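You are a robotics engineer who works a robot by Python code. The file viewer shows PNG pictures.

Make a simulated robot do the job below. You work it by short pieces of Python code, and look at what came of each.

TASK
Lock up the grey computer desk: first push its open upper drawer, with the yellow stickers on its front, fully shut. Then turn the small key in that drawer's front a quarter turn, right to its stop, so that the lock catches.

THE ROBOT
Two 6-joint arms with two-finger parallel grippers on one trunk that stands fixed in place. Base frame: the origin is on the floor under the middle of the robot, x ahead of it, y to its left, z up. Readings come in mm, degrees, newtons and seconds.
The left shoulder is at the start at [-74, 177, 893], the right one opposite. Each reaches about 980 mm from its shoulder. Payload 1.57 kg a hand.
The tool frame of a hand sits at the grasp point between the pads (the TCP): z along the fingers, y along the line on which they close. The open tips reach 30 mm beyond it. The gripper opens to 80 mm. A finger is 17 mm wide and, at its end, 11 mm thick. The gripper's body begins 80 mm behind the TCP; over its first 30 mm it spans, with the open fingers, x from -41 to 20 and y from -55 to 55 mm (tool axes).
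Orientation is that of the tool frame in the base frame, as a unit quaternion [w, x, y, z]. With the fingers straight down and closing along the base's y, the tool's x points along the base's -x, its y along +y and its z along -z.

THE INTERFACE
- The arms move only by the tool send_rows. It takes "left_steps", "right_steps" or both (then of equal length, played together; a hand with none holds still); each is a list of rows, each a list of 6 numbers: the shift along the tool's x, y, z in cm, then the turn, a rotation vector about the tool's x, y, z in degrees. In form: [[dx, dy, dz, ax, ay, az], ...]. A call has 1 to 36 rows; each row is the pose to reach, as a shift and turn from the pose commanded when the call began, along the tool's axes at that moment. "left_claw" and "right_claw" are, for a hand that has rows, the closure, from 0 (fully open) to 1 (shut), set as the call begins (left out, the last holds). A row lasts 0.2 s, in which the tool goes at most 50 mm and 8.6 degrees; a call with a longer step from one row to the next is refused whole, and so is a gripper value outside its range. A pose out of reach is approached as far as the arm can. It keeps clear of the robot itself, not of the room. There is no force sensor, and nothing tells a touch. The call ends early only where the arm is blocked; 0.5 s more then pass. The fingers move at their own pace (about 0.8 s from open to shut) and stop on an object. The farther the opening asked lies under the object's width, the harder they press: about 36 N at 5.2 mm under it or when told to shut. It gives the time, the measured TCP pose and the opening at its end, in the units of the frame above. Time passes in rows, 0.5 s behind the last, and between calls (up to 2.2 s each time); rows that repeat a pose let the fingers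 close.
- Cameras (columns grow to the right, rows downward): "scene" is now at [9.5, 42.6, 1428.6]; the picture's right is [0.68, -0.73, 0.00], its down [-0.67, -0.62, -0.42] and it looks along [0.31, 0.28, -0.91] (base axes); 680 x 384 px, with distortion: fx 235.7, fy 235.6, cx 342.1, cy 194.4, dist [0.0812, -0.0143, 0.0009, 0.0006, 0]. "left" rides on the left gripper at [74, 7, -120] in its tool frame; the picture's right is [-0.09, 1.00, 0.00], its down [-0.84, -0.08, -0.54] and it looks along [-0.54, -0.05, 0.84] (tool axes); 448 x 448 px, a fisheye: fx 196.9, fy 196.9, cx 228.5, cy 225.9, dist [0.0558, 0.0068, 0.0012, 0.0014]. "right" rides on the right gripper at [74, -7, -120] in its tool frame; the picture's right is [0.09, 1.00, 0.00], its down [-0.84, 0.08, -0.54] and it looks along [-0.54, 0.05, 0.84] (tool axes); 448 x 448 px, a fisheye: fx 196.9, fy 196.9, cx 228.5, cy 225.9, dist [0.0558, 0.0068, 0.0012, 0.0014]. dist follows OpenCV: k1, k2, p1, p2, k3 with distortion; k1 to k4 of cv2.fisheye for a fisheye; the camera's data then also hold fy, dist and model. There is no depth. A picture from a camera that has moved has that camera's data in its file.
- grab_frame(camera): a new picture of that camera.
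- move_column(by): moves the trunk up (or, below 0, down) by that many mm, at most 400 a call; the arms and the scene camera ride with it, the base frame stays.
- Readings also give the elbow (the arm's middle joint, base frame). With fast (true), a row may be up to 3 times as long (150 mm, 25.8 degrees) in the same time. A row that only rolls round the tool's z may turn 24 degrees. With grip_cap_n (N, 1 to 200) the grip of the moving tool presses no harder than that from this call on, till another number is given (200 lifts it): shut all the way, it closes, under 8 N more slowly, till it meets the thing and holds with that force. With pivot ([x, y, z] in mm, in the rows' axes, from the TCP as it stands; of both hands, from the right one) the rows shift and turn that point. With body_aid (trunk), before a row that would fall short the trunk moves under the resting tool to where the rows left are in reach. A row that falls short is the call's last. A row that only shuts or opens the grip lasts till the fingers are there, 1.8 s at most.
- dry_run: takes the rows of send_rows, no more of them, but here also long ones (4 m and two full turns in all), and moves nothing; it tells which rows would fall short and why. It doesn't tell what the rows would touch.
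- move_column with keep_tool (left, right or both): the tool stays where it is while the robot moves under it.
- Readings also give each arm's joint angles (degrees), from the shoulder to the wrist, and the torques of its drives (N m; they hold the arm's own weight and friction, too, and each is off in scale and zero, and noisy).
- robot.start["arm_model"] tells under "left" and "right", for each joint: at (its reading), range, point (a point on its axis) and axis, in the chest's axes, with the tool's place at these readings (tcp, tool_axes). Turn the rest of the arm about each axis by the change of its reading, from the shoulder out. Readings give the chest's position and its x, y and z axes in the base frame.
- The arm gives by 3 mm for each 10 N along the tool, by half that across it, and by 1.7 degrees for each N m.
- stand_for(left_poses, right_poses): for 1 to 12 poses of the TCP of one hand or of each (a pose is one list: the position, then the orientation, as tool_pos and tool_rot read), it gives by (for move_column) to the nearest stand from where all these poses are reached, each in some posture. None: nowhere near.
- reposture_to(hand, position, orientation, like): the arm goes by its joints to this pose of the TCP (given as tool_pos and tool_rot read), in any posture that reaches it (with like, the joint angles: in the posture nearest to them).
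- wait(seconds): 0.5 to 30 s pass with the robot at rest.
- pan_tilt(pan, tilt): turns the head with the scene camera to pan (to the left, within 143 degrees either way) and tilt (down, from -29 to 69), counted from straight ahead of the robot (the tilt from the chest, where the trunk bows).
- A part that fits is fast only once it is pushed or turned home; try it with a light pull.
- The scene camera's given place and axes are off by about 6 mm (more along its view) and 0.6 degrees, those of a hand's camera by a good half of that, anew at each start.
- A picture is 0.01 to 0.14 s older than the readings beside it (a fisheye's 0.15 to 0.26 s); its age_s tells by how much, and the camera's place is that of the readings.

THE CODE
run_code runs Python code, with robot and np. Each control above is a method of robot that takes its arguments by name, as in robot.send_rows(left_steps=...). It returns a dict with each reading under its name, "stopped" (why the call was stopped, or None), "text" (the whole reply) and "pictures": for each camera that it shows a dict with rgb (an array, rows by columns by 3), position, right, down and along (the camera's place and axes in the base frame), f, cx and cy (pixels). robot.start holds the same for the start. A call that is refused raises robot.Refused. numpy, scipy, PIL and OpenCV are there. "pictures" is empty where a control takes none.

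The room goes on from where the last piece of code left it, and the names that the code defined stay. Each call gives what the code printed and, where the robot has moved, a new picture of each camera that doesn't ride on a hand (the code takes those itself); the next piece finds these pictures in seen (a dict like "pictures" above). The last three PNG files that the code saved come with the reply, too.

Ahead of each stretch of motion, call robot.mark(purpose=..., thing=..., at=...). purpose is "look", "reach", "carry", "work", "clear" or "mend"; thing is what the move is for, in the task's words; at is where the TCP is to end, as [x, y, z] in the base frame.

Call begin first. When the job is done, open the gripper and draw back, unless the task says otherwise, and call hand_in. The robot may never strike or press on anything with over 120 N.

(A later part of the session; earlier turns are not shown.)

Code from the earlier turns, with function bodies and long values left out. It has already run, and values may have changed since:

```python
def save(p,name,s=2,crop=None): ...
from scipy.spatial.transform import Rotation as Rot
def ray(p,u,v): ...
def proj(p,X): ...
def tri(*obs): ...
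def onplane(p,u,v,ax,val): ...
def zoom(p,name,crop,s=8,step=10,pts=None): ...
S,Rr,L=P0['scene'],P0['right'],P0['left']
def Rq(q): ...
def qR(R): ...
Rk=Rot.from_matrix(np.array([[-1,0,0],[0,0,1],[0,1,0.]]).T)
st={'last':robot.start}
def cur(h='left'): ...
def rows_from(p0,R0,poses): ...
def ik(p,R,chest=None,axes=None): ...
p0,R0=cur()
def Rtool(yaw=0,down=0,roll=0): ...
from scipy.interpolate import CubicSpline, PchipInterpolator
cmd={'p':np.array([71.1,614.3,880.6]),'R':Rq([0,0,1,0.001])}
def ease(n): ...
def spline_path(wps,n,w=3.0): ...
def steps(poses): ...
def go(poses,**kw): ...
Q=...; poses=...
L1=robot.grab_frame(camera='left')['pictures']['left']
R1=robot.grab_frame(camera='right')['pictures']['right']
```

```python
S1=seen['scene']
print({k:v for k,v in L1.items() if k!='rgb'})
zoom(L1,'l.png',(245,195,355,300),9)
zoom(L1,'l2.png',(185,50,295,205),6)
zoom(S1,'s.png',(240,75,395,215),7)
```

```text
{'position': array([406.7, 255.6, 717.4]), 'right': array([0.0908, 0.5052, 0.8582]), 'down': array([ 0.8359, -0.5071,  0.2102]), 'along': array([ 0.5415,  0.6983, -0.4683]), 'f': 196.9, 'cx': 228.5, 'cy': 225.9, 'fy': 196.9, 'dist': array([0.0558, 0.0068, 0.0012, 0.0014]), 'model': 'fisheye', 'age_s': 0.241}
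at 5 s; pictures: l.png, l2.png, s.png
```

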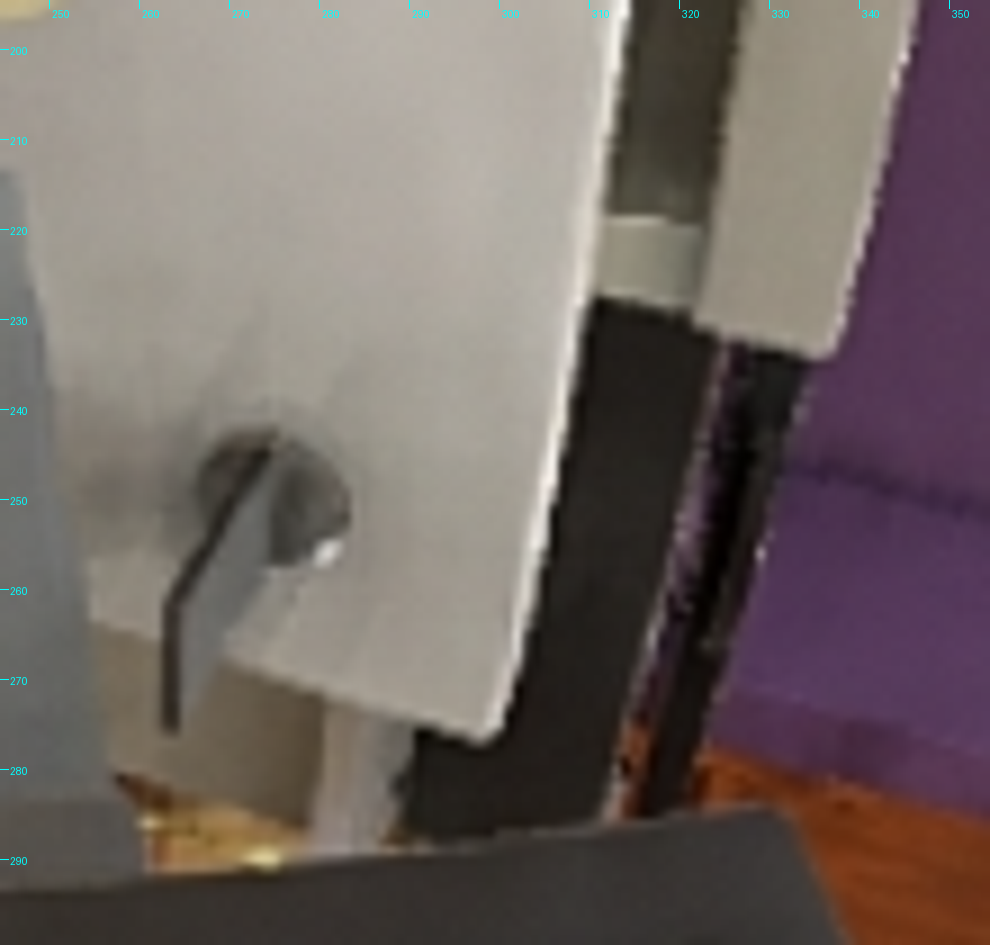

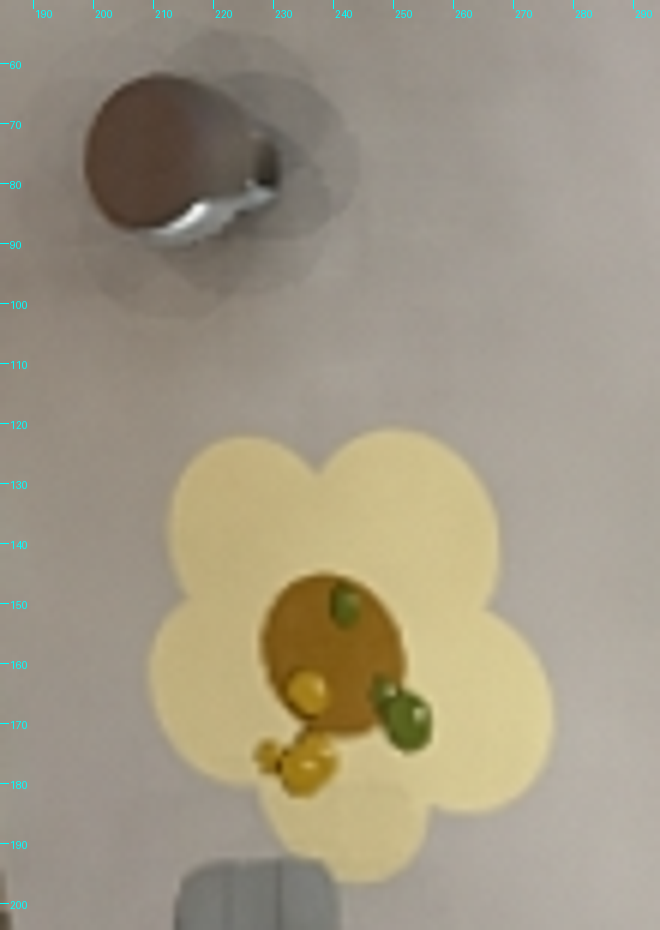

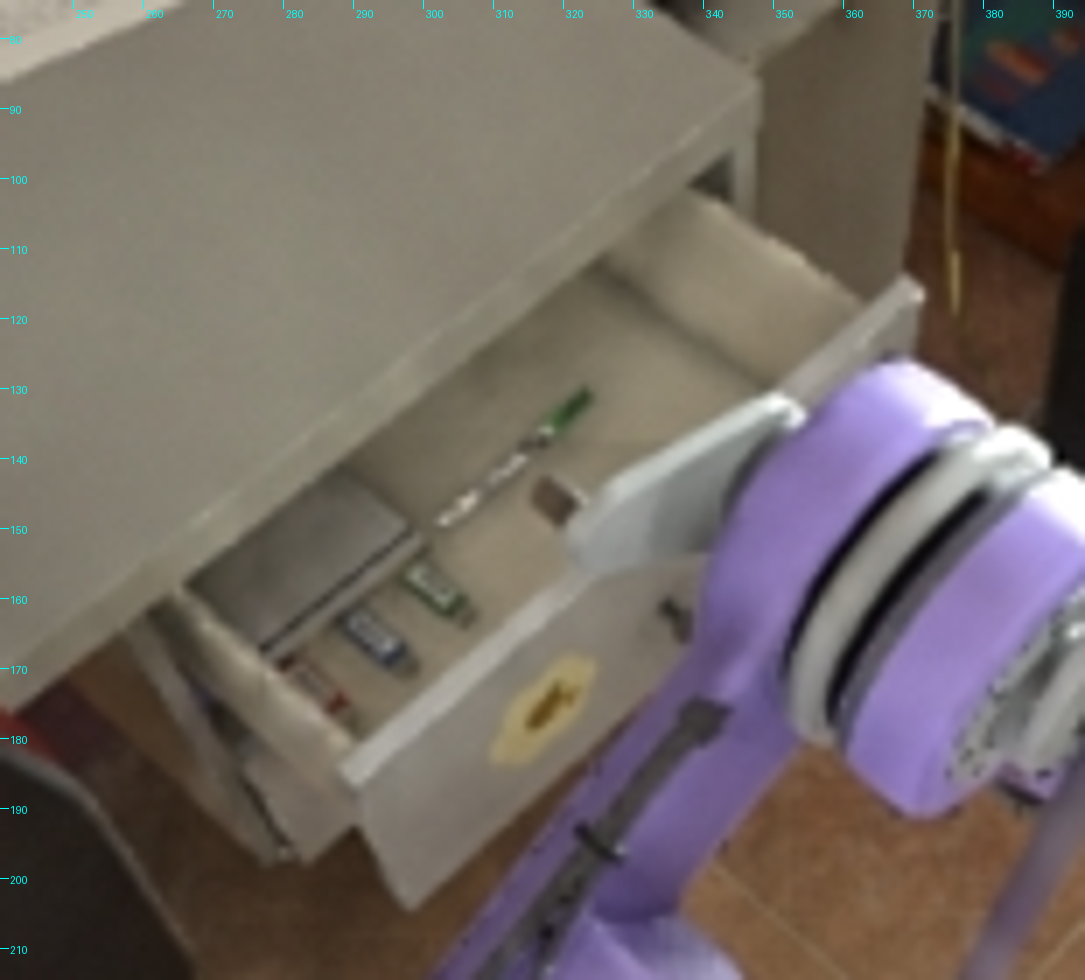

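```python
print('top front right corner',tri((S,371,116),(Rr,403,232.5),(L1,298.3,277)))
print('  R,L1',tri((Rr,403,232.5),(L1,298.3,277)),' S,L1',tri((S,371,116),(L1,298.3,277)))
print('knob',tri((S,338,163.5),(Rr,409.5,130),(L1,211,75)))
print('sticker R',tri((S,348.3,147.7),(Rr,406.3,165.3),(L1,240,158.3)))
print('  R,L1',tri((Rr,406.3,165.3),(L1,240,158.3)),' S,L1',tri((S,348.3,147.7),(L1,240,158.3)))
print('desk corner top',tri((S,348,86.5),(L1,337.5,234)), tri((S,348,86.5),(L1,337.5,234),(Rr,441,252)))
print('desk corner bottom',tri((L1,321.5,230.5),(Rr,433.5,245)))
print('key outer far corner',tri((L1,264,276),(Rr,389,215),(S,372.5,129)))
print('key outer near corner',tri((L1,264,261.5),(Rr,392.3,206),(S,369.5,132)))
for y in (418,422,426):
    print(y,'lock',onplane(L1,275.5,249.7,1,y).round(1),'corner',onplane(L1,298.3,277,1,y).round(1),'sticker edge',onplane(L1,244,196.5,1,y).round(1),'knob base',onplane(L1,226,76.5,1,y).round(1))
# direction of the edges
def edge_normal(p,uvs):
    D=np.array([ray(p,*uv)[1] for uv in uvs]); return np.linalg.svd(D)[2][-1]
for uv in [(289.5,186),(320,162),(355,130),(371,116)]: print('front top edge',onplane(S,*uv,2,692).round(1))
for uv in [(348,86.5),(300,125),(272,146),(240,170)]: print('desk edge',onplane(S1,*uv,2,725).round(1))
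```

```text
top front right corner (array([589.37682995, 422.84603573, 697.62045089]), [4.0, 4.6, 2.0])
  R,L1 (array([595.26714197, 430.54306281, 696.28637818]), [0.4, 0.4])  S,L1 (array([584.24716783, 419.63824441, 697.9257616 ]), [0.8, 0.8])
knob (array([374.01616256, 402.86548783, 616.55574997]), [2.9, 1.5, 1.5])
sticker R (array([451.56295142, 417.1563613 , 629.49847041]), [2.3, 2.2, 0.6])
  R,L1 (array([453.3079378 , 422.90694019, 626.52116731]), [0.7, 0.7])  S,L1 (array([449.77091898, 415.31086282, 630.613356  ]), [1.0, 1.0])
desk corner top (array([606.7610383 , 564.5029791 , 736.67430238]), [0.4, 0.4]) (array([610.73953018, 567.57677174, 738.07740041]), [4.2, 2.4, 5.8])
desk corner bottom (array([618.48406919, 581.88095867, 706.33458206]), [0.7, 0.7])
key outer far corner (array([567.71179078, 390.48312925, 663.96285626]), [1.7, 2.9, 3.0])
key outer near corner (array([545.76872227, 389.18119907, 663.82966111]), [2.1, 1.8, 1.4])
418 lock [549.4 418.  667.5] corner [581.3 418.  698.1] sticker edge [491.  418.  631.3] knob base [376.3 418.  622.5]
422 lock [552.9 422.  666.2] corner [585.6 422.  697.6] sticker edge [493.1 422.  629.2] knob base [375.5 422.  620.2]
426 lock [556.4 426.  665. ] corner [589.9 426.  697.1] sticker edge [495.2 426.  627.1] knob base [374.8 426.  617.8]
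front top edge [156.1 428.1 692. ]
front top edge [297.7 420.  692. ]
front top edge [494.1 423.  692. ]
front top edge [589.6 422.2 692. ]
desk edge [617.1 573.4 725. ]
desk edge [348.7 573.  725. ]
desk edge [214.9 576.1 725. ]
desk edge [ 76.9 578.  725. ]
at 5 s; pictures: none, as the robot has not moved
```

```python
Rp=Rtool(down=30)
ys=[360,368,377,385,392,400,410,423,438,454,470,485,499,511,520,526,529]
xs=[483,490,496,499]+[500]*(len(ys)-4)
poses=[(np.array([x,y,648.]),Rp) for x,y in zip(xs,ys)]
robot.mark(purpose='work',thing='open upper drawer',at=[500,529,648])
r=go(poses)
L2=robot.grab_frame(camera='left')['pictures']['left']; R2=robot.grab_frame(camera='right')['pictures']['right']
save(L2,'l.png',2.2); zoom(R2,'r.png',(340,120,448,290),6)
```

```text
clock: 9.0
left_tool_pos: [500.4, 527.8, 647.7]
left_tool_rot: [0.001, 0.0, 0.869, 0.495]
left_grip_width: 0.0
left_joint angles: [15.4, 55.1, 0.0, 133.6, -58.1, 71.2, 1.4]
left_joint torques: [2.8, -24.81, 0.42, -7.75, -1.4, -0.29, 0.08]
left_elbow: [229.5, 253.1, 1034.5]
right_tool_pos: [497.2, 10.0, 868.3]
right_tool_rot: [0.0, 0.0, 1.0, 0.0]
right_grip_width: 80.0
right_joint angles: [-19.6, 24.0, 0.0, 92.2, -3.7, 79.7, 20.0]
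right_joint torques: [-2.16, -22.32, 0.27, -10.68, 0.13, -0.2, 0.03]
right_elbow: [113.7, -131.4, 1174.9]
left joints allow a turn about the tool's z of: [170.0, -170.0]
trunk travel left (down, up): [-175.0, 153.0]
chest position: [-104.2, 0.4, 898.6]
chest axes: [[0.9819, 0.0, -0.1896], [0.0, 1.0, 0.0001], [0.1896, -0.0001, 0.9819]]
head pan, tilt: [42.8, 65.4]
err [ 0.4 -1.2 -0.3] [-0.67 -0.1  -0.06]
at 9 s; pictures: scene, l.png, r.png
```

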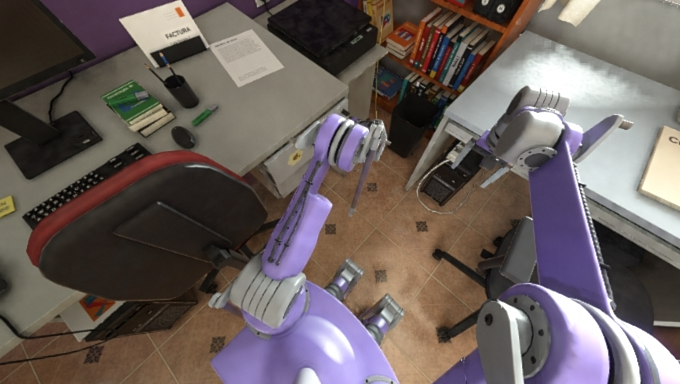

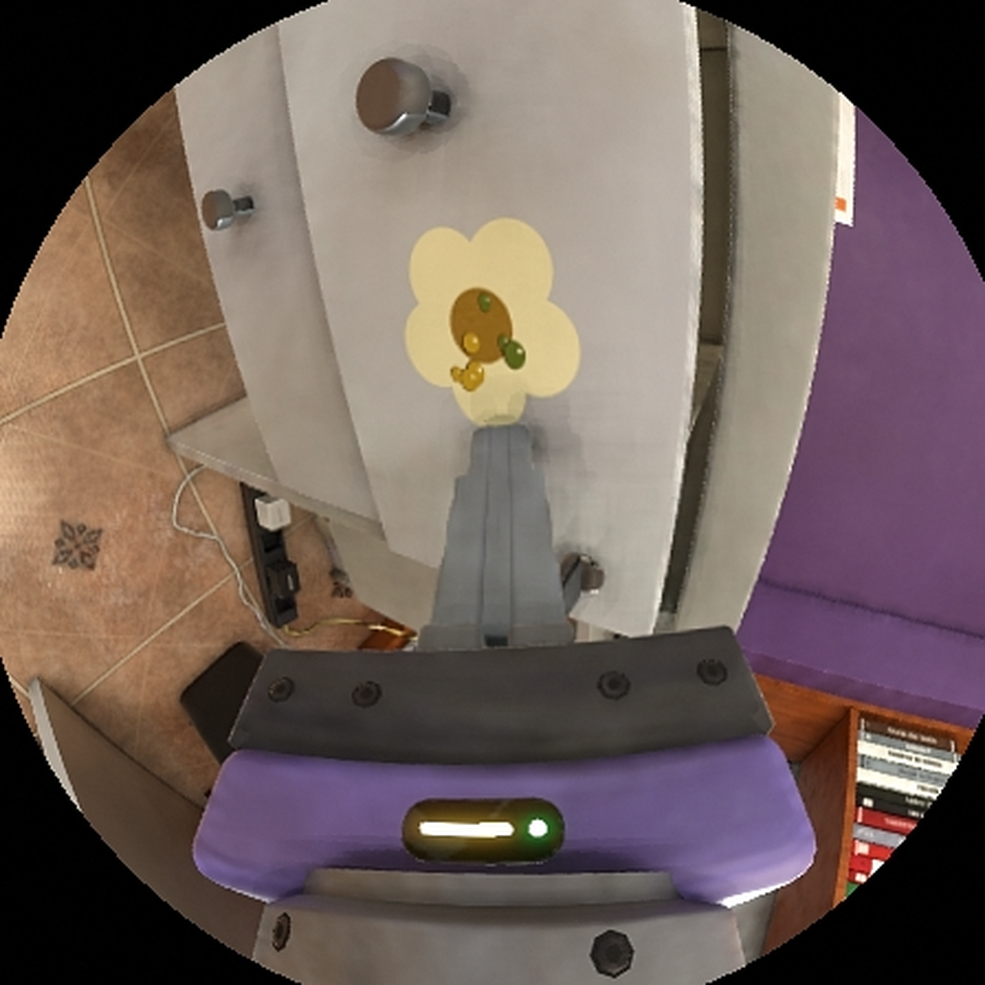

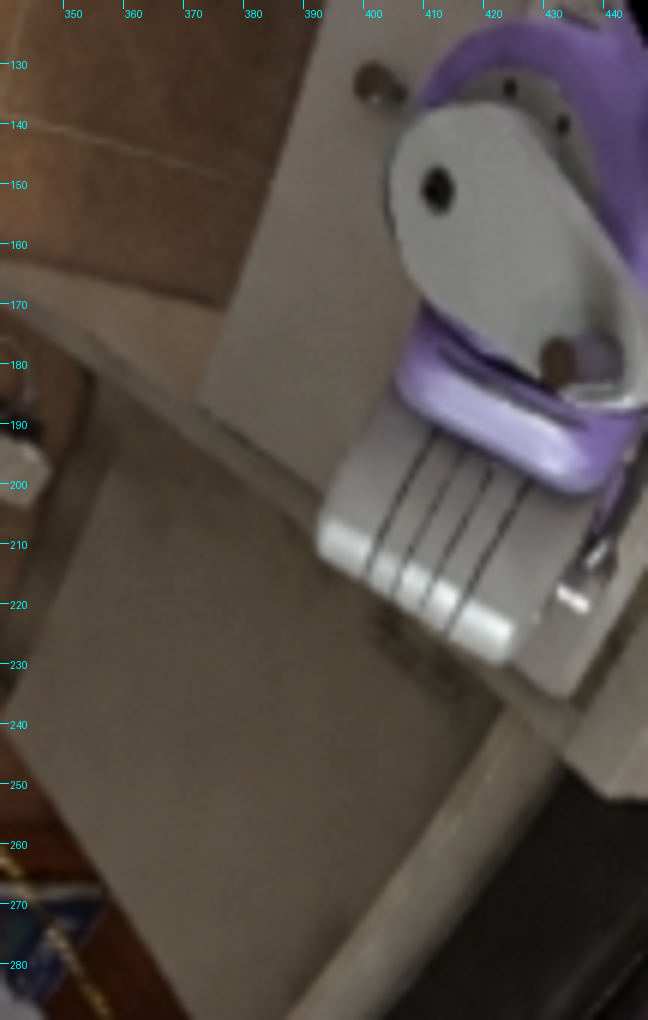

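```python
S2=seen['scene']
print({k:v for k,v in L2.items() if k!='rgb'})
zoom(L2,'l.png',(80,15,220,115),7)
zoom(L2,'l2.png',(70,170,340,300),4)
zoom(S2,'s.png',(245,75,365,205),8)
```

```text
{'position': array([428.1, 428.2, 715. ]), 'right': array([0.0916, 0.5058, 0.8578]), 'down': array([ 0.836 , -0.507 ,  0.2096]), 'along': array([ 0.5409,  0.6979, -0.4694]), 'f': 196.9, 'cx': 228.5, 'cy': 225.9, 'fy': 196.9, 'dist': array([0.0558, 0.0068, 0.0012, 0.0014]), 'model': 'fisheye', 'age_s': 0.252}
at 9 s; pictures: l.png, l2.png, s.png
```

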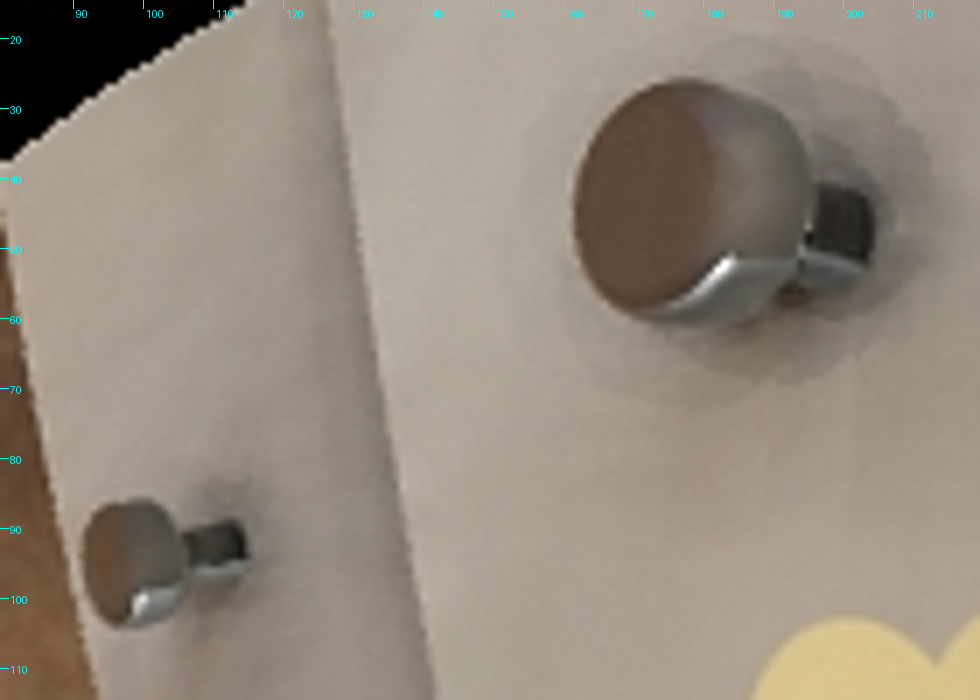

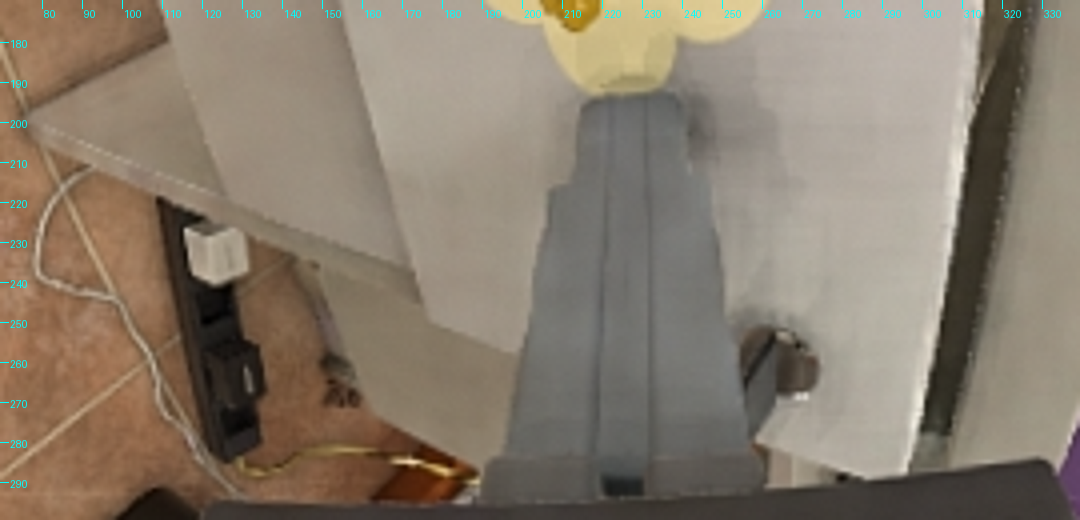

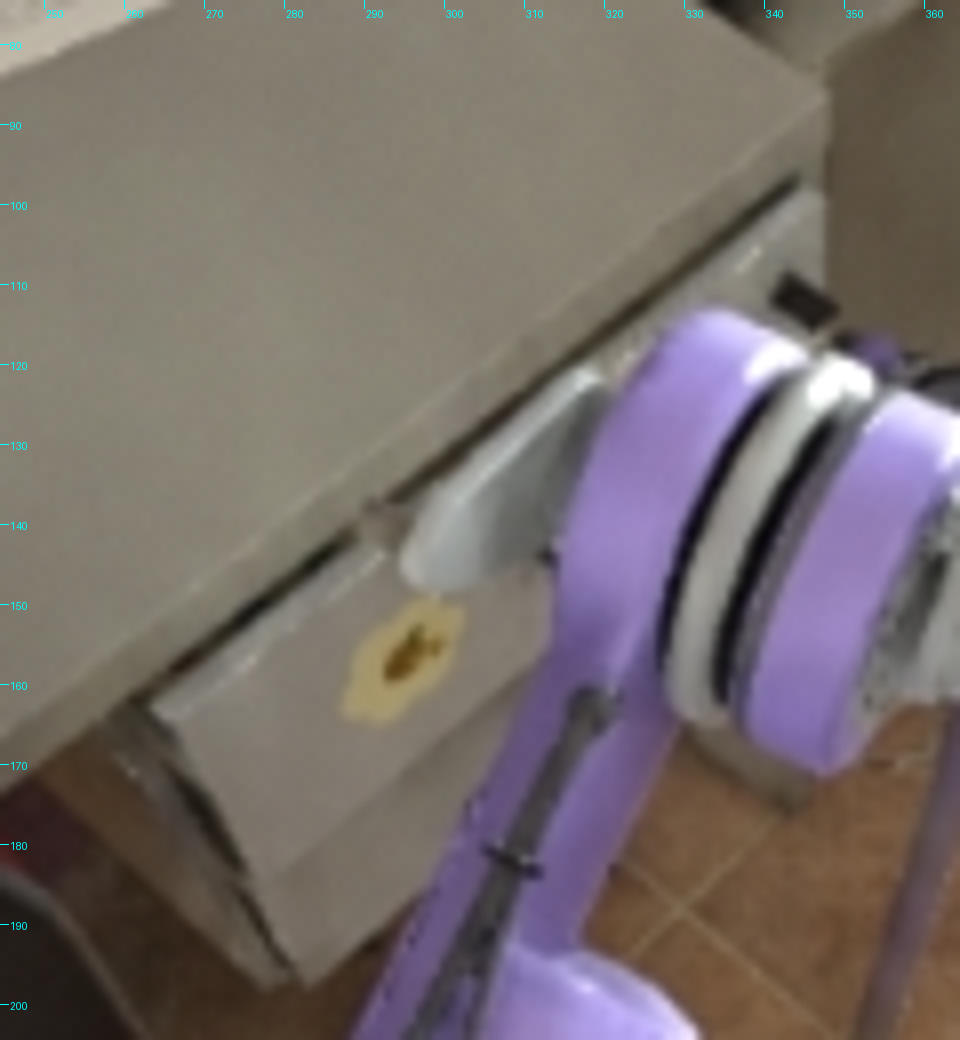

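```python
for yf in (557,559,561):
    c=onplane(L2,176.5,249.5,1,yf); k=onplane(L2,199.5,48.3,1,yf); lk=onplane(L2,265.5,259.7,1,yf)
    print(yf,'bottom right corner',c.round(1),'knob base',k.round(1),'lock',lk.round(1),'sticker',onplane(L2,218.6,147.8,1,yf).round(1))
    print('   lower edge at same x',onplane(L2,172,237.3,0,c[0]).round(1),onplane(L2,125,217.5,0,c[0]).round(1),' lower knob base',onplane(L2,112.5,92.7,0,k[0]).round(1))
print('lower corner',tri((L2,125,217.5),(R2,372.5,186)))
print('lower knob face',tri((L2,95.5,95),(R2,401.3,132.8)), 'upper',onplane(L2,172.5,42.5,0,376))
print('foot',tri((L2,76,199),(L1,117,185.5)))
# desk edge from the two hand views
nb1=edge_normal(L1,[(321.5,230.5),(326,197),(335,100),(336,20)]); nb2=edge_normal(L2,[(306,284),(317,220),(331,120),(333,30)])
nt1=edge_normal(L1,[(337.5,234),(346,197),(358,110),(360,40)]); nt2=edge_normal(L2,[(338,283),(360,210),(378,110),(381,50)])
for n1,n2 in((nb1,nb2),(nt1,nt2)):
    A=np.array([n1,n2,[1,0,0]]); print(np.linalg.solve(A,[n1@L1['position'],n2@L2['position'],500]).round(1))
```

```text
557 bottom right corner [587.8 557.  540.6] knob base [378.6 557.  620.2] lock [556.6 557.  666. ] sticker [455.7 557.  627.1]
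   lower edge at same x [587.8 575.3 514. ] [587.8 581.9 371.5]  lower knob base [378.6 573.2 464.9]
559 bottom right corner [590.3 559.  537.9] knob base [377.9 559.  618.8] lock [558.6 559.  665.2] sticker [456.1 559.  625.8]
   lower edge at same x [590.3 577.6 510.9] [590.3 584.3 366.2]  lower knob base [377.9 575.5 461. ]
561 bottom right corner [592.8 561.  535.2] knob base [377.1 561.  617.3] lock [560.6 561.  664.5] sticker [456.6 561.  624.4]
   lower edge at same x [592.8 579.9 507.8] [592.8 586.7 360.8]  lower knob base [377.1 577.7 457.1]
lower corner (array([592.73781791, 586.68632852, 360.8199884 ]), [0.1, 0.1])
lower knob face (array([371.49987625, 563.32503382, 436.94490866]), [1.5, 1.5]) upper [376.         535.98404872 614.54877519]
foot (array([608.58646447, 600.9548372 , -18.49262407]), [2.4, 2.4])
[500.  615.1 704.1]
[500.  576.1 737.5]
at 9 s; pictures: none, as the robot has not moved
```

```python
poses=[(np.array([500,y,648.]),Rp) for y in (532,537,542,546,549,551,552)]
robot.mark(purpose='work',thing='open upper drawer',at=[500,552,648])
r=go(poses)
L3=robot.grab_frame(camera='left')['pictures']['left']; R3=robot.grab_frame(camera='right')['pictures']['right']
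save(L3,'l.png',2.2); zoom(L3,'l2.png',(70,170,340,300),4); zoom(R3,'r.png',(340,120,448,290),6)
```

```text
clock: 10.6
left_tool_pos: [499.6, 546.2, 648.0]
left_tool_rot: [0.003, 0.001, 0.868, 0.497]
left_grip_width: 0.0
left_joint angles: [17.1, 55.8, 0.0, 132.9, -58.0, 69.6, 0.5]
left_joint torques: [8.91, -26.33, 0.4, -8.79, -3.09, -0.49, 0.14]
left_elbow: [227.2, 260.4, 1030.1]
right_tool_pos: [497.4, 9.7, 868.2]
right_tool_rot: [0.0, 0.0, 1.0, 0.0]
right_grip_width: 80.0
right_joint angles: [-19.6, 24.0, 0.0, 92.2, -3.7, 79.7, 20.0]
right_joint torques: [-1.98, -22.58, 0.04, -11.01, 0.16, -0.17, -0.04]
right_elbow: [113.7, -131.4, 1174.9]
left joints allow a turn about the tool's z of: [170.0, -170.0]
trunk travel left (down, up): [-175.0, 153.0]
chest position: [-104.0, -0.0, 898.6]
chest axes: [[0.9818, 0.0001, -0.1899], [0.0, 1.0, 0.0005], [0.1899, -0.0005, 0.9818]]
head pan, tilt: [42.8, 65.4]
err [-0.4 -5.8  0. ] [-0.41 -0.24 -0.27]
at 11 s; pictures: scene, l.png, l2.png, r.png
```

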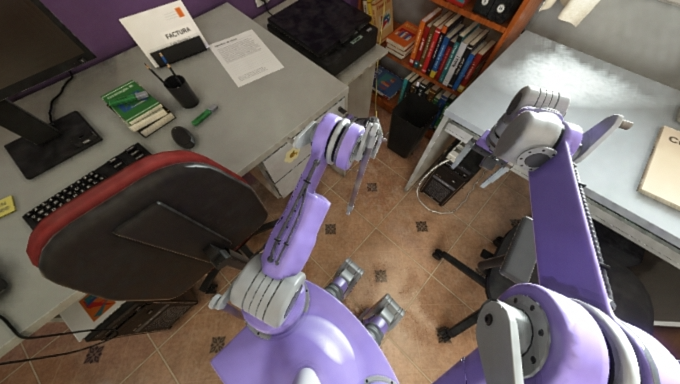

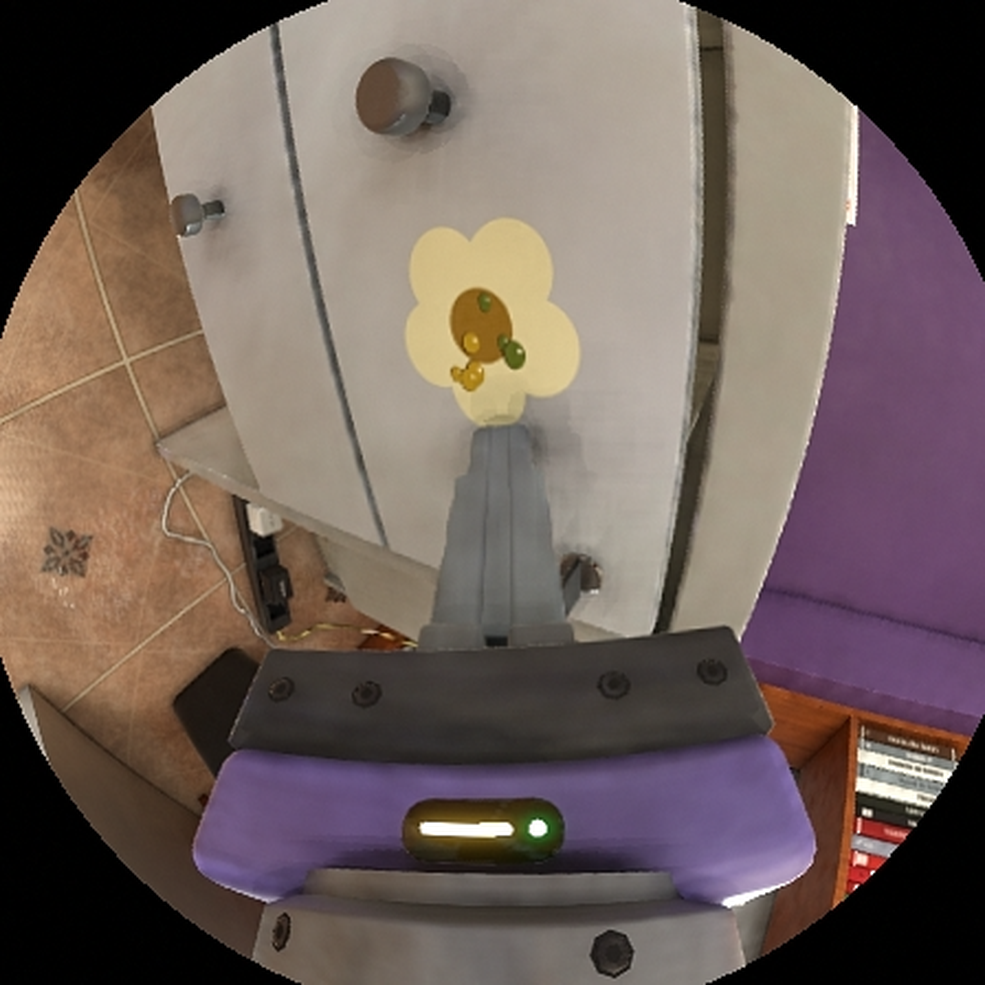

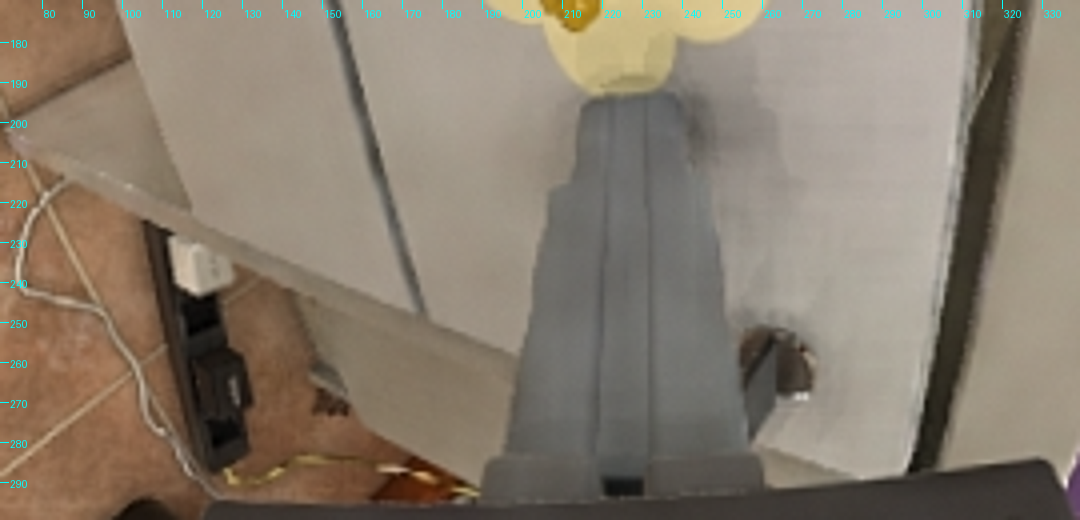

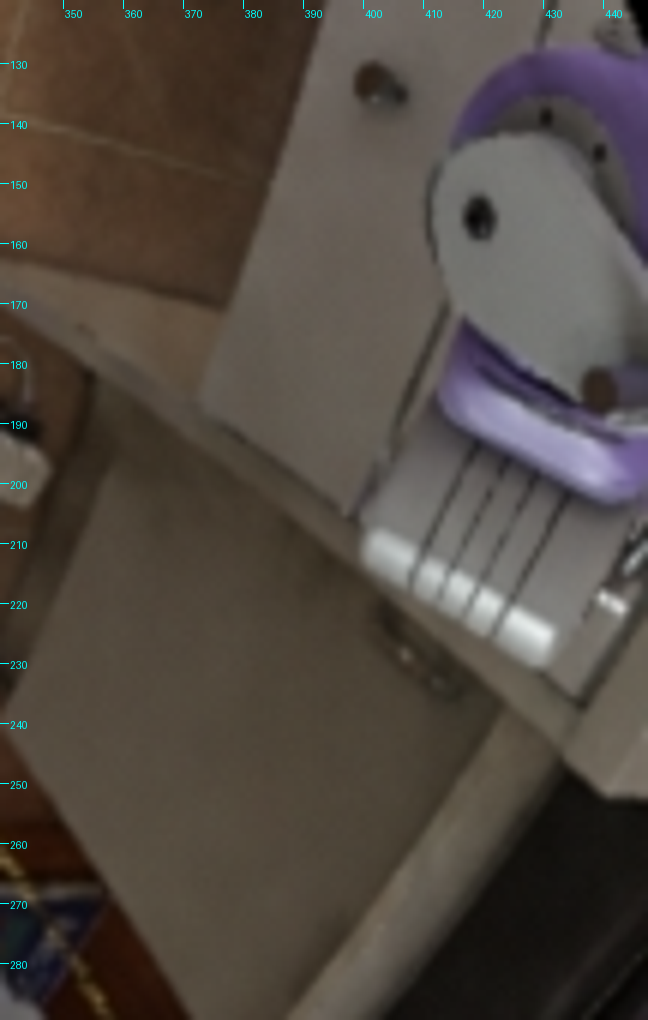

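```python
print('lock',onplane(L3,265.5,259.7,1,577).round(1))
W=np.array([[500,552,648,0,30,0],[505,520,651,0,24,0],[528,499,659,0,11,0],[558.5,495,665,0,0,0]],float)
f=CubicSpline([0,0.33,0.67,1],W,bc_type='natural')
Q=f([0.09,0.21,0.35,0.49,0.63,0.76,0.87,0.95,0.99,1]); poses=[(q[:3],Rtool(*q[3:])) for q in Q]
print(Q.round(1),steps(poses))
d=robot.dry_run(left_steps=rows_from(cmd['p'],cmd['R'],poses))['text']; print(d)
if d.startswith('every row'):
    robot.mark(purpose='reach',thing='small key',at=[558.5,495,665])
    r=go(poses,left_claw=0.6)
    L4=robot.grab_frame(camera='left')['pictures']['left']; R4=robot.grab_frame(camera='right')['pictures']['right']
    save(L4,'l.png',2.2); zoom(L4,'l2.png',(175,130,275,230),9)
```

```text
lock [557.4 577.  664.6]
[[5.004e+02 5.428e+02 6.485e+02 0.000e+00 2.880e+01 0.000e+00]
 [5.017e+02 5.309e+02 6.494e+02 0.000e+00 2.690e+01 0.000e+00]
 [5.058e+02 5.183e+02 6.514e+02 0.000e+00 2.340e+01 0.000e+00]
 [5.138e+02 5.079e+02 6.545e+02 0.000e+00 1.830e+01 0.000e+00]
 [5.246e+02 5.005e+02 6.581e+02 0.000e+00 1.260e+01 0.000e+00]
 [5.360e+02 4.967e+02 6.609e+02 0.000e+00 7.700e+00 0.000e+00]
 [5.462e+02 4.954e+02 6.629e+02 0.000e+00 4.000e+00 0.000e+00]
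 [5.537e+02 4.951e+02 6.642e+02 0.000e+00 1.500e+00 0.000e+00]
 [5.575e+02 4.950e+02 6.648e+02 0.000e+00 3.000e-01 0.000e+00]
 [5.585e+02 4.950e+02 6.650e+02 0.000e+00 0.000e+00 0.000e+00]] (np.float64(13.574889957374046), np.float64(5.715854042151623))
every row is in reach
clock: 12.9
left_tool_pos: [559.6, 494.8, 664.2]
left_tool_rot: [-0.002, 0.0, 0.709, 0.705]
left_grip_width: 31.8
left_joint angles: [8.4, 73.5, 0.0, 129.4, -89.8, 81.8, 10.7]
left_joint torques: [0.93, -26.83, 0.43, -7.04, -0.97, -0.06, 0.11]
left_elbow: [261.6, 224.8, 925.2]
right_tool_pos: [497.3, 10.2, 868.3]
right_tool_rot: [0.0, 0.0, 1.0, 0.0]
right_grip_width: 80.0
right_joint angles: [-19.6, 24.0, 0.0, 92.2, -3.7, 79.7, 20.0]
right_joint torques: [-1.38, -22.52, 0.61, -11.01, 0.14, -0.13, -0.04]
right_elbow: [113.7, -131.4, 1174.9]
left joints allow a turn about the tool's z of: [180.0, -160.0]
trunk travel left (down, up): [-175.0, 153.0]
chest position: [-104.1, 0.5, 898.6]
chest axes: [[0.9818, 0.0, -0.1897], [0.0, 1.0, 0.0], [0.1897, 0.0, 0.9818]]
head pan, tilt: [42.8, 65.4]
err [ 1.1 -0.2 -0.8] [-0.32  0.16  0.16]
at 13 s; pictures: scene, l.png, l2.png
```

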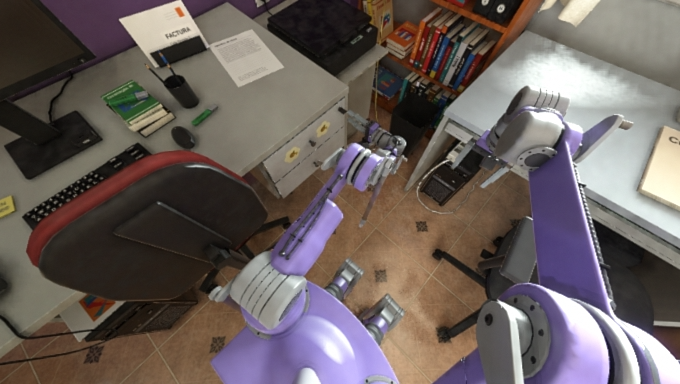

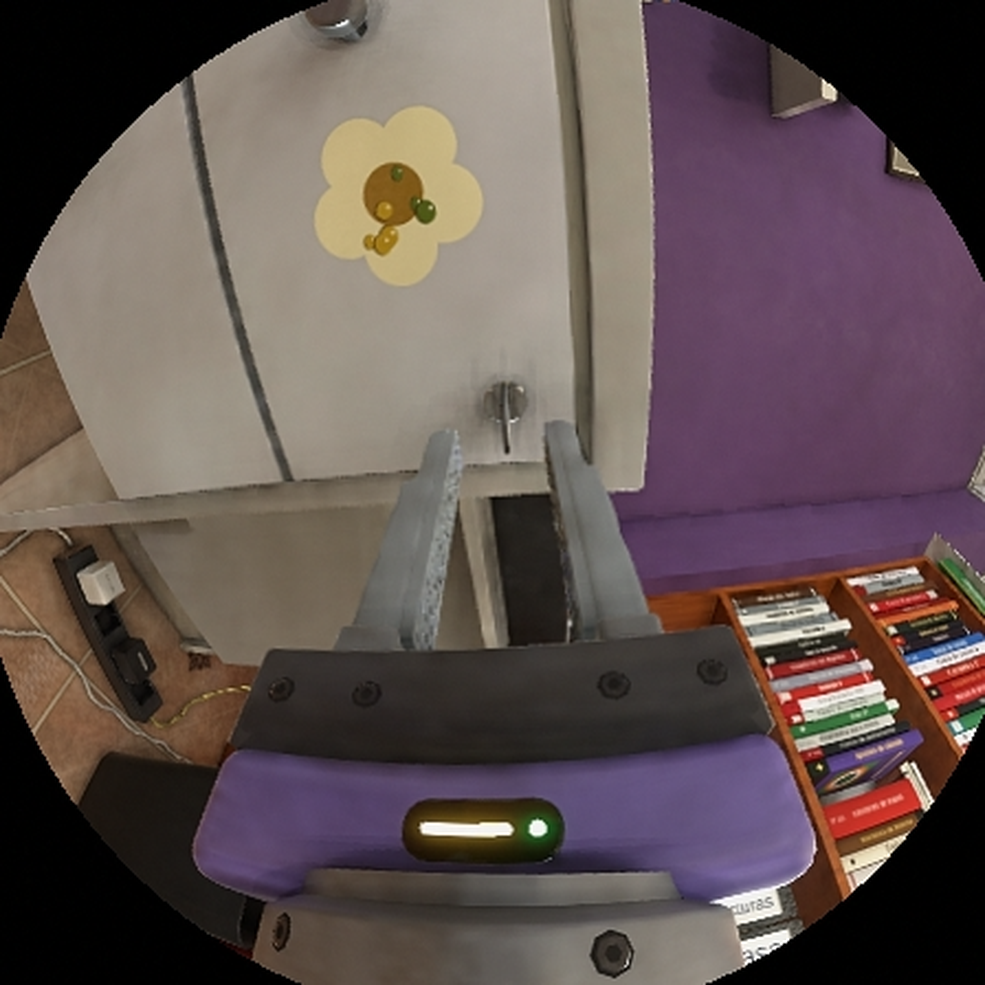

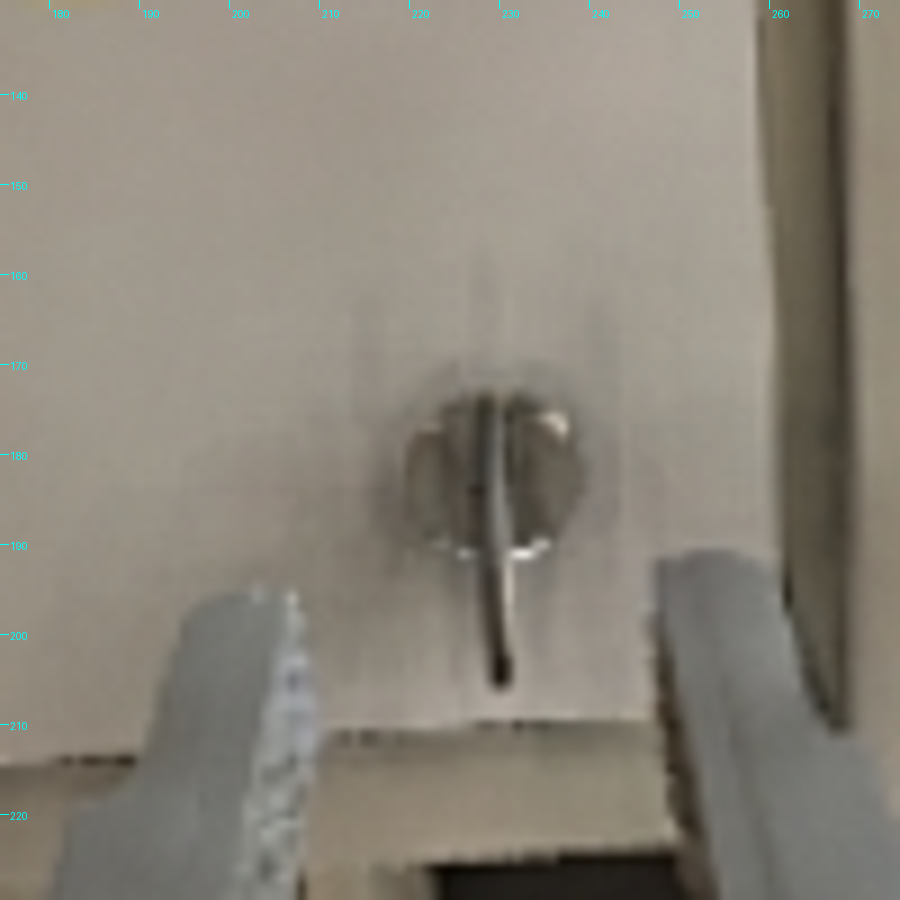

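```python
p4,Rt4=cur()
for y in (574,577.5): print('lock',y,onplane(L4,229.5,182,1,y).round(1),onplane(L3,265.5,259.7,1,y).round(1),'sticker',onplane(L4,178.7,88,1,y).round(1),onplane(L3,218.6,147.8,1,y).round(1))
print('lock tri',tri((L4,229.5,182),(L3,265.5,259.7)),'sticker tri',tri((L4,178.7,88),(L3,218.6,147.8)))
import copy
dy=577.3-424.5
L1s=dict(L1); L1s['position']=L1['position']+np.array([0,dy,0])
print('with L1 shifted: lock',tri((L4,229.5,182),(L3,265.5,259.7),(L1s,275.5,249.7)),'sticker',tri((L4,178.7,88),(L3,218.6,147.8),(L1s,240,158.3)))
print('key far outer',tri((L4,230.2,205.8),(L1s,263.8,276)),'near outer',tri((L4,229.5,189.5),(L1s,264,261.5)),'near inner',tri((L4,229,173.5),(L1s,274.5,244)))
# fingertips
w=31.8/2
tips=[p4+Rt4.apply(v) for v in ([6,w,30],[6,-w,30],[8.5,w,28],[8.5,-w,28],[-8.5,w,28],[-8.5,-w,28],[0,0,30],[8.5,w,-40],[8.5,-w,-40])]
print(proj(L4,tips).round(1))
zoom(L4,'l2.png',(160,160,300,300),7,pts=proj(L4,tips))
zoom(seen['scene'],'s.png',(300,80,400,170),10)
zoom(R4,'r.png',(370,170,448,260),10)
```

```text
lock 574 [557.4 574.  665.3] [554.4 574.  665.8] sticker [456.9 574.  627.2] [454.5 574.  627.3]
lock 577.5 [558.7 577.5 665.2] [557.9 577.5 664.5] sticker [456.4 577.5 626.4] [455.2 577.5 624.9]
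lock tri (array([558.54003706, 577.85319603, 664.72862376]), [0.5, 0.5]) sticker tri (array([455.76853003, 576.98295003, 625.97185793]), [0.9, 0.9])
with L1 shifted: lock (array([558.86428004, 579.62697405, 664.49927424]), [0.8, 1.0, 1.3]) sticker (array([455.12677265, 579.32847737, 624.99488085]), [1.4, 1.1, 1.4])
key far outer (array([572.62076589, 548.62833214, 663.75393664]), [0.9, 0.9]) near outer (array([556.1930488 , 553.18327747, 663.0109313 ]), [2.6, 2.6]) near inner (array([548.64909192, 578.2349023 , 664.49505622]), [1.2, 1.2])
[[246.7 196.3]
 [208.8 199.5]
 [246.8 194.5]
 [208.2 197.8]
 [247.7 212.6]
 [210.9 215.6]
 [228.3 204.2]
 [257.5 247.1]
 [197.4 251.4]]
at 13 s; pictures: l2.png, s.png, r.png
```

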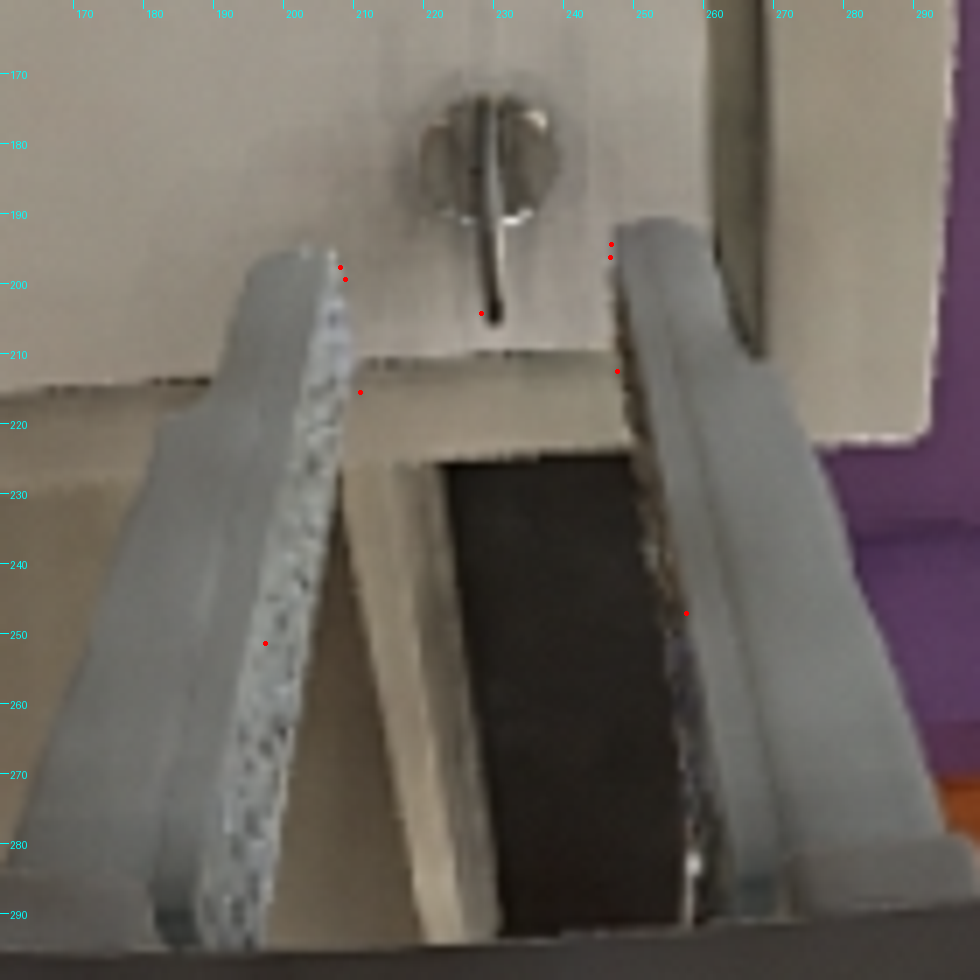

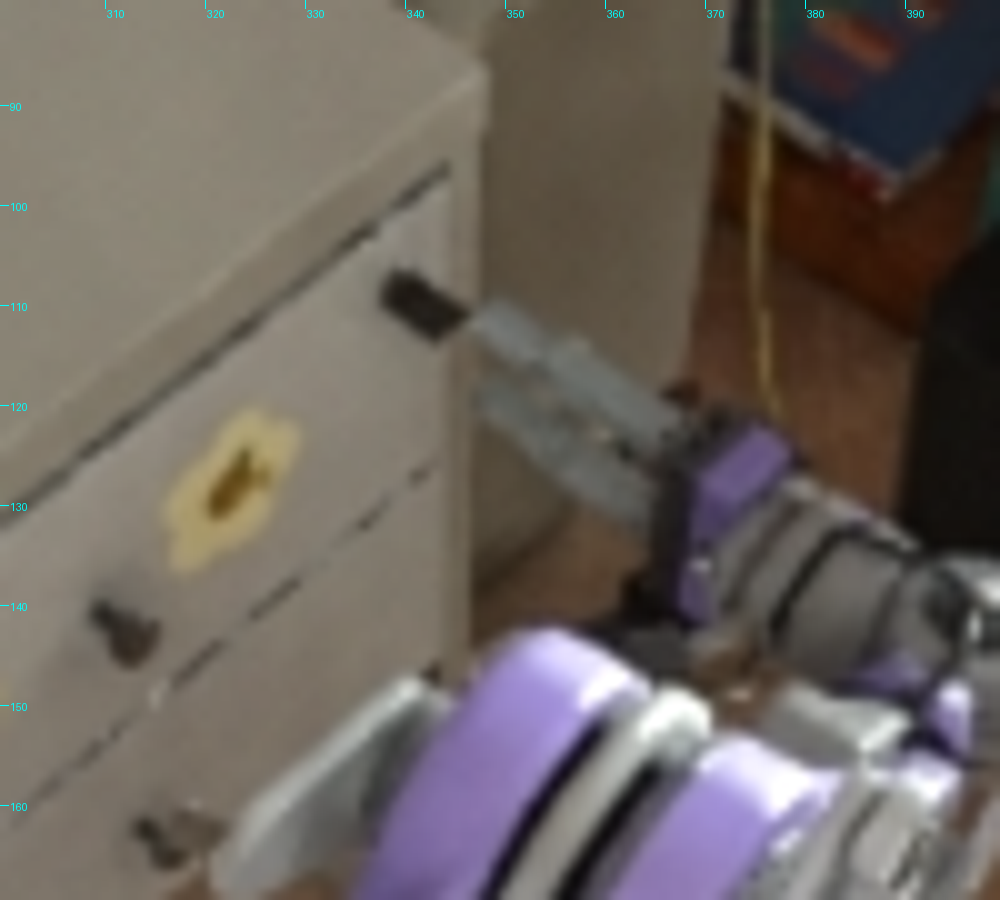

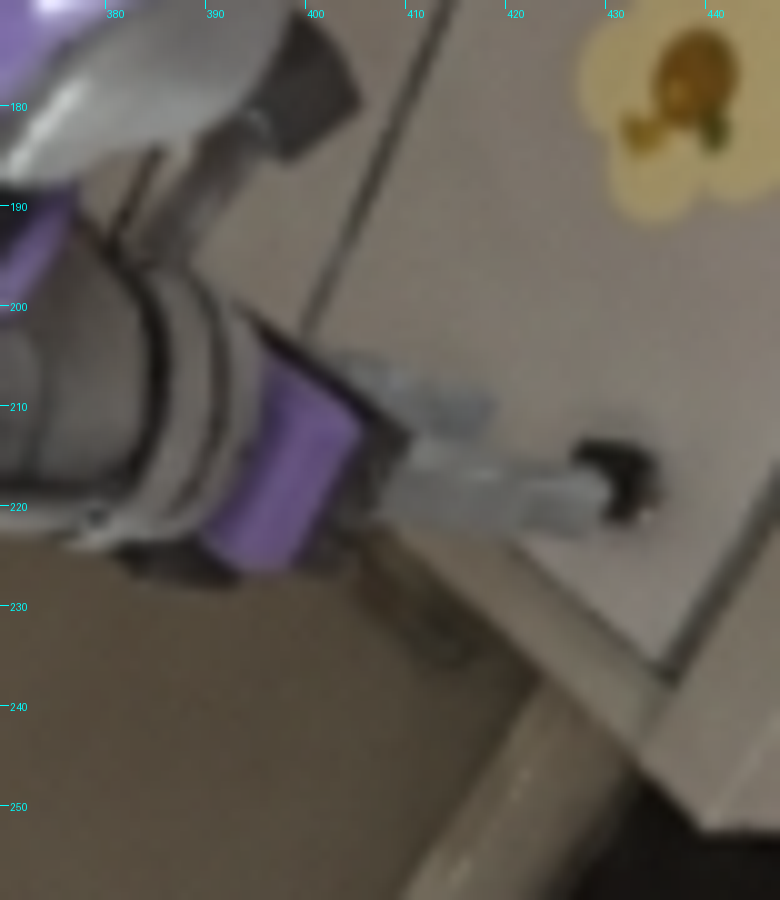

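```python
a=cmd['p'].copy(); b=np.array([558.8,540,665.5])
poses=[(a+(b-a)*s,Rtool()) for s in ease(6)]
robot.mark(purpose='reach',thing='small key',at=b.tolist())
r=go(poses)
L5=robot.grab_frame(camera='left')['pictures']['left']
zoom(L5,'l2.png',(170,150,290,270),8)
p5,Rt5=cur()
print(proj(L5,[[558.7,577.5,665],[548,547,664.5],[571,547,664.5]]).round(1))
```

```text
clock: 14.4
left_tool_pos: [559.6, 538.9, 666.3]
left_tool_rot: [-0.002, 0.0, 0.709, 0.705]
left_grip_width: 31.8
left_joint angles: [12.1, 74.6, 0.0, 127.6, -89.7, 78.1, 10.7]
left_joint torques: [1.02, -27.24, 0.68, -7.4, -0.99, -0.08, 0.14]
left_elbow: [261.4, 246.2, 921.5]
right_tool_pos: [497.2, 10.2, 868.3]
right_tool_rot: [0.0, 0.0, 1.0, 0.0]
right_grip_width: 80.0
right_joint angles: [-19.6, 24.0, 0.0, 92.2, -3.7, 79.7, 20.0]
right_joint torques: [-1.58, -22.72, 0.33, -10.57, 0.15, -0.15, -0.03]
right_elbow: [113.7, -131.4, 1174.9]
left joints allow a turn about the tool's z of: [180.0, -160.0]
trunk travel left (down, up): [-175.0, 153.0]
chest position: [-104.2, 0.6, 898.6]
chest axes: [[0.9819, 0.0, -0.1896], [0.0, 1.0, -0.0001], [0.1896, 0.0001, 0.9819]]
head pan, tilt: [42.8, 65.4]
err [ 0.8 -1.1  0.8] [-0.32  0.16  0.16]
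[[228.7 197.7]
 [226.5 201.7]
 [229.5 228.3]]
at 14 s; pictures: scene, l2.png
```

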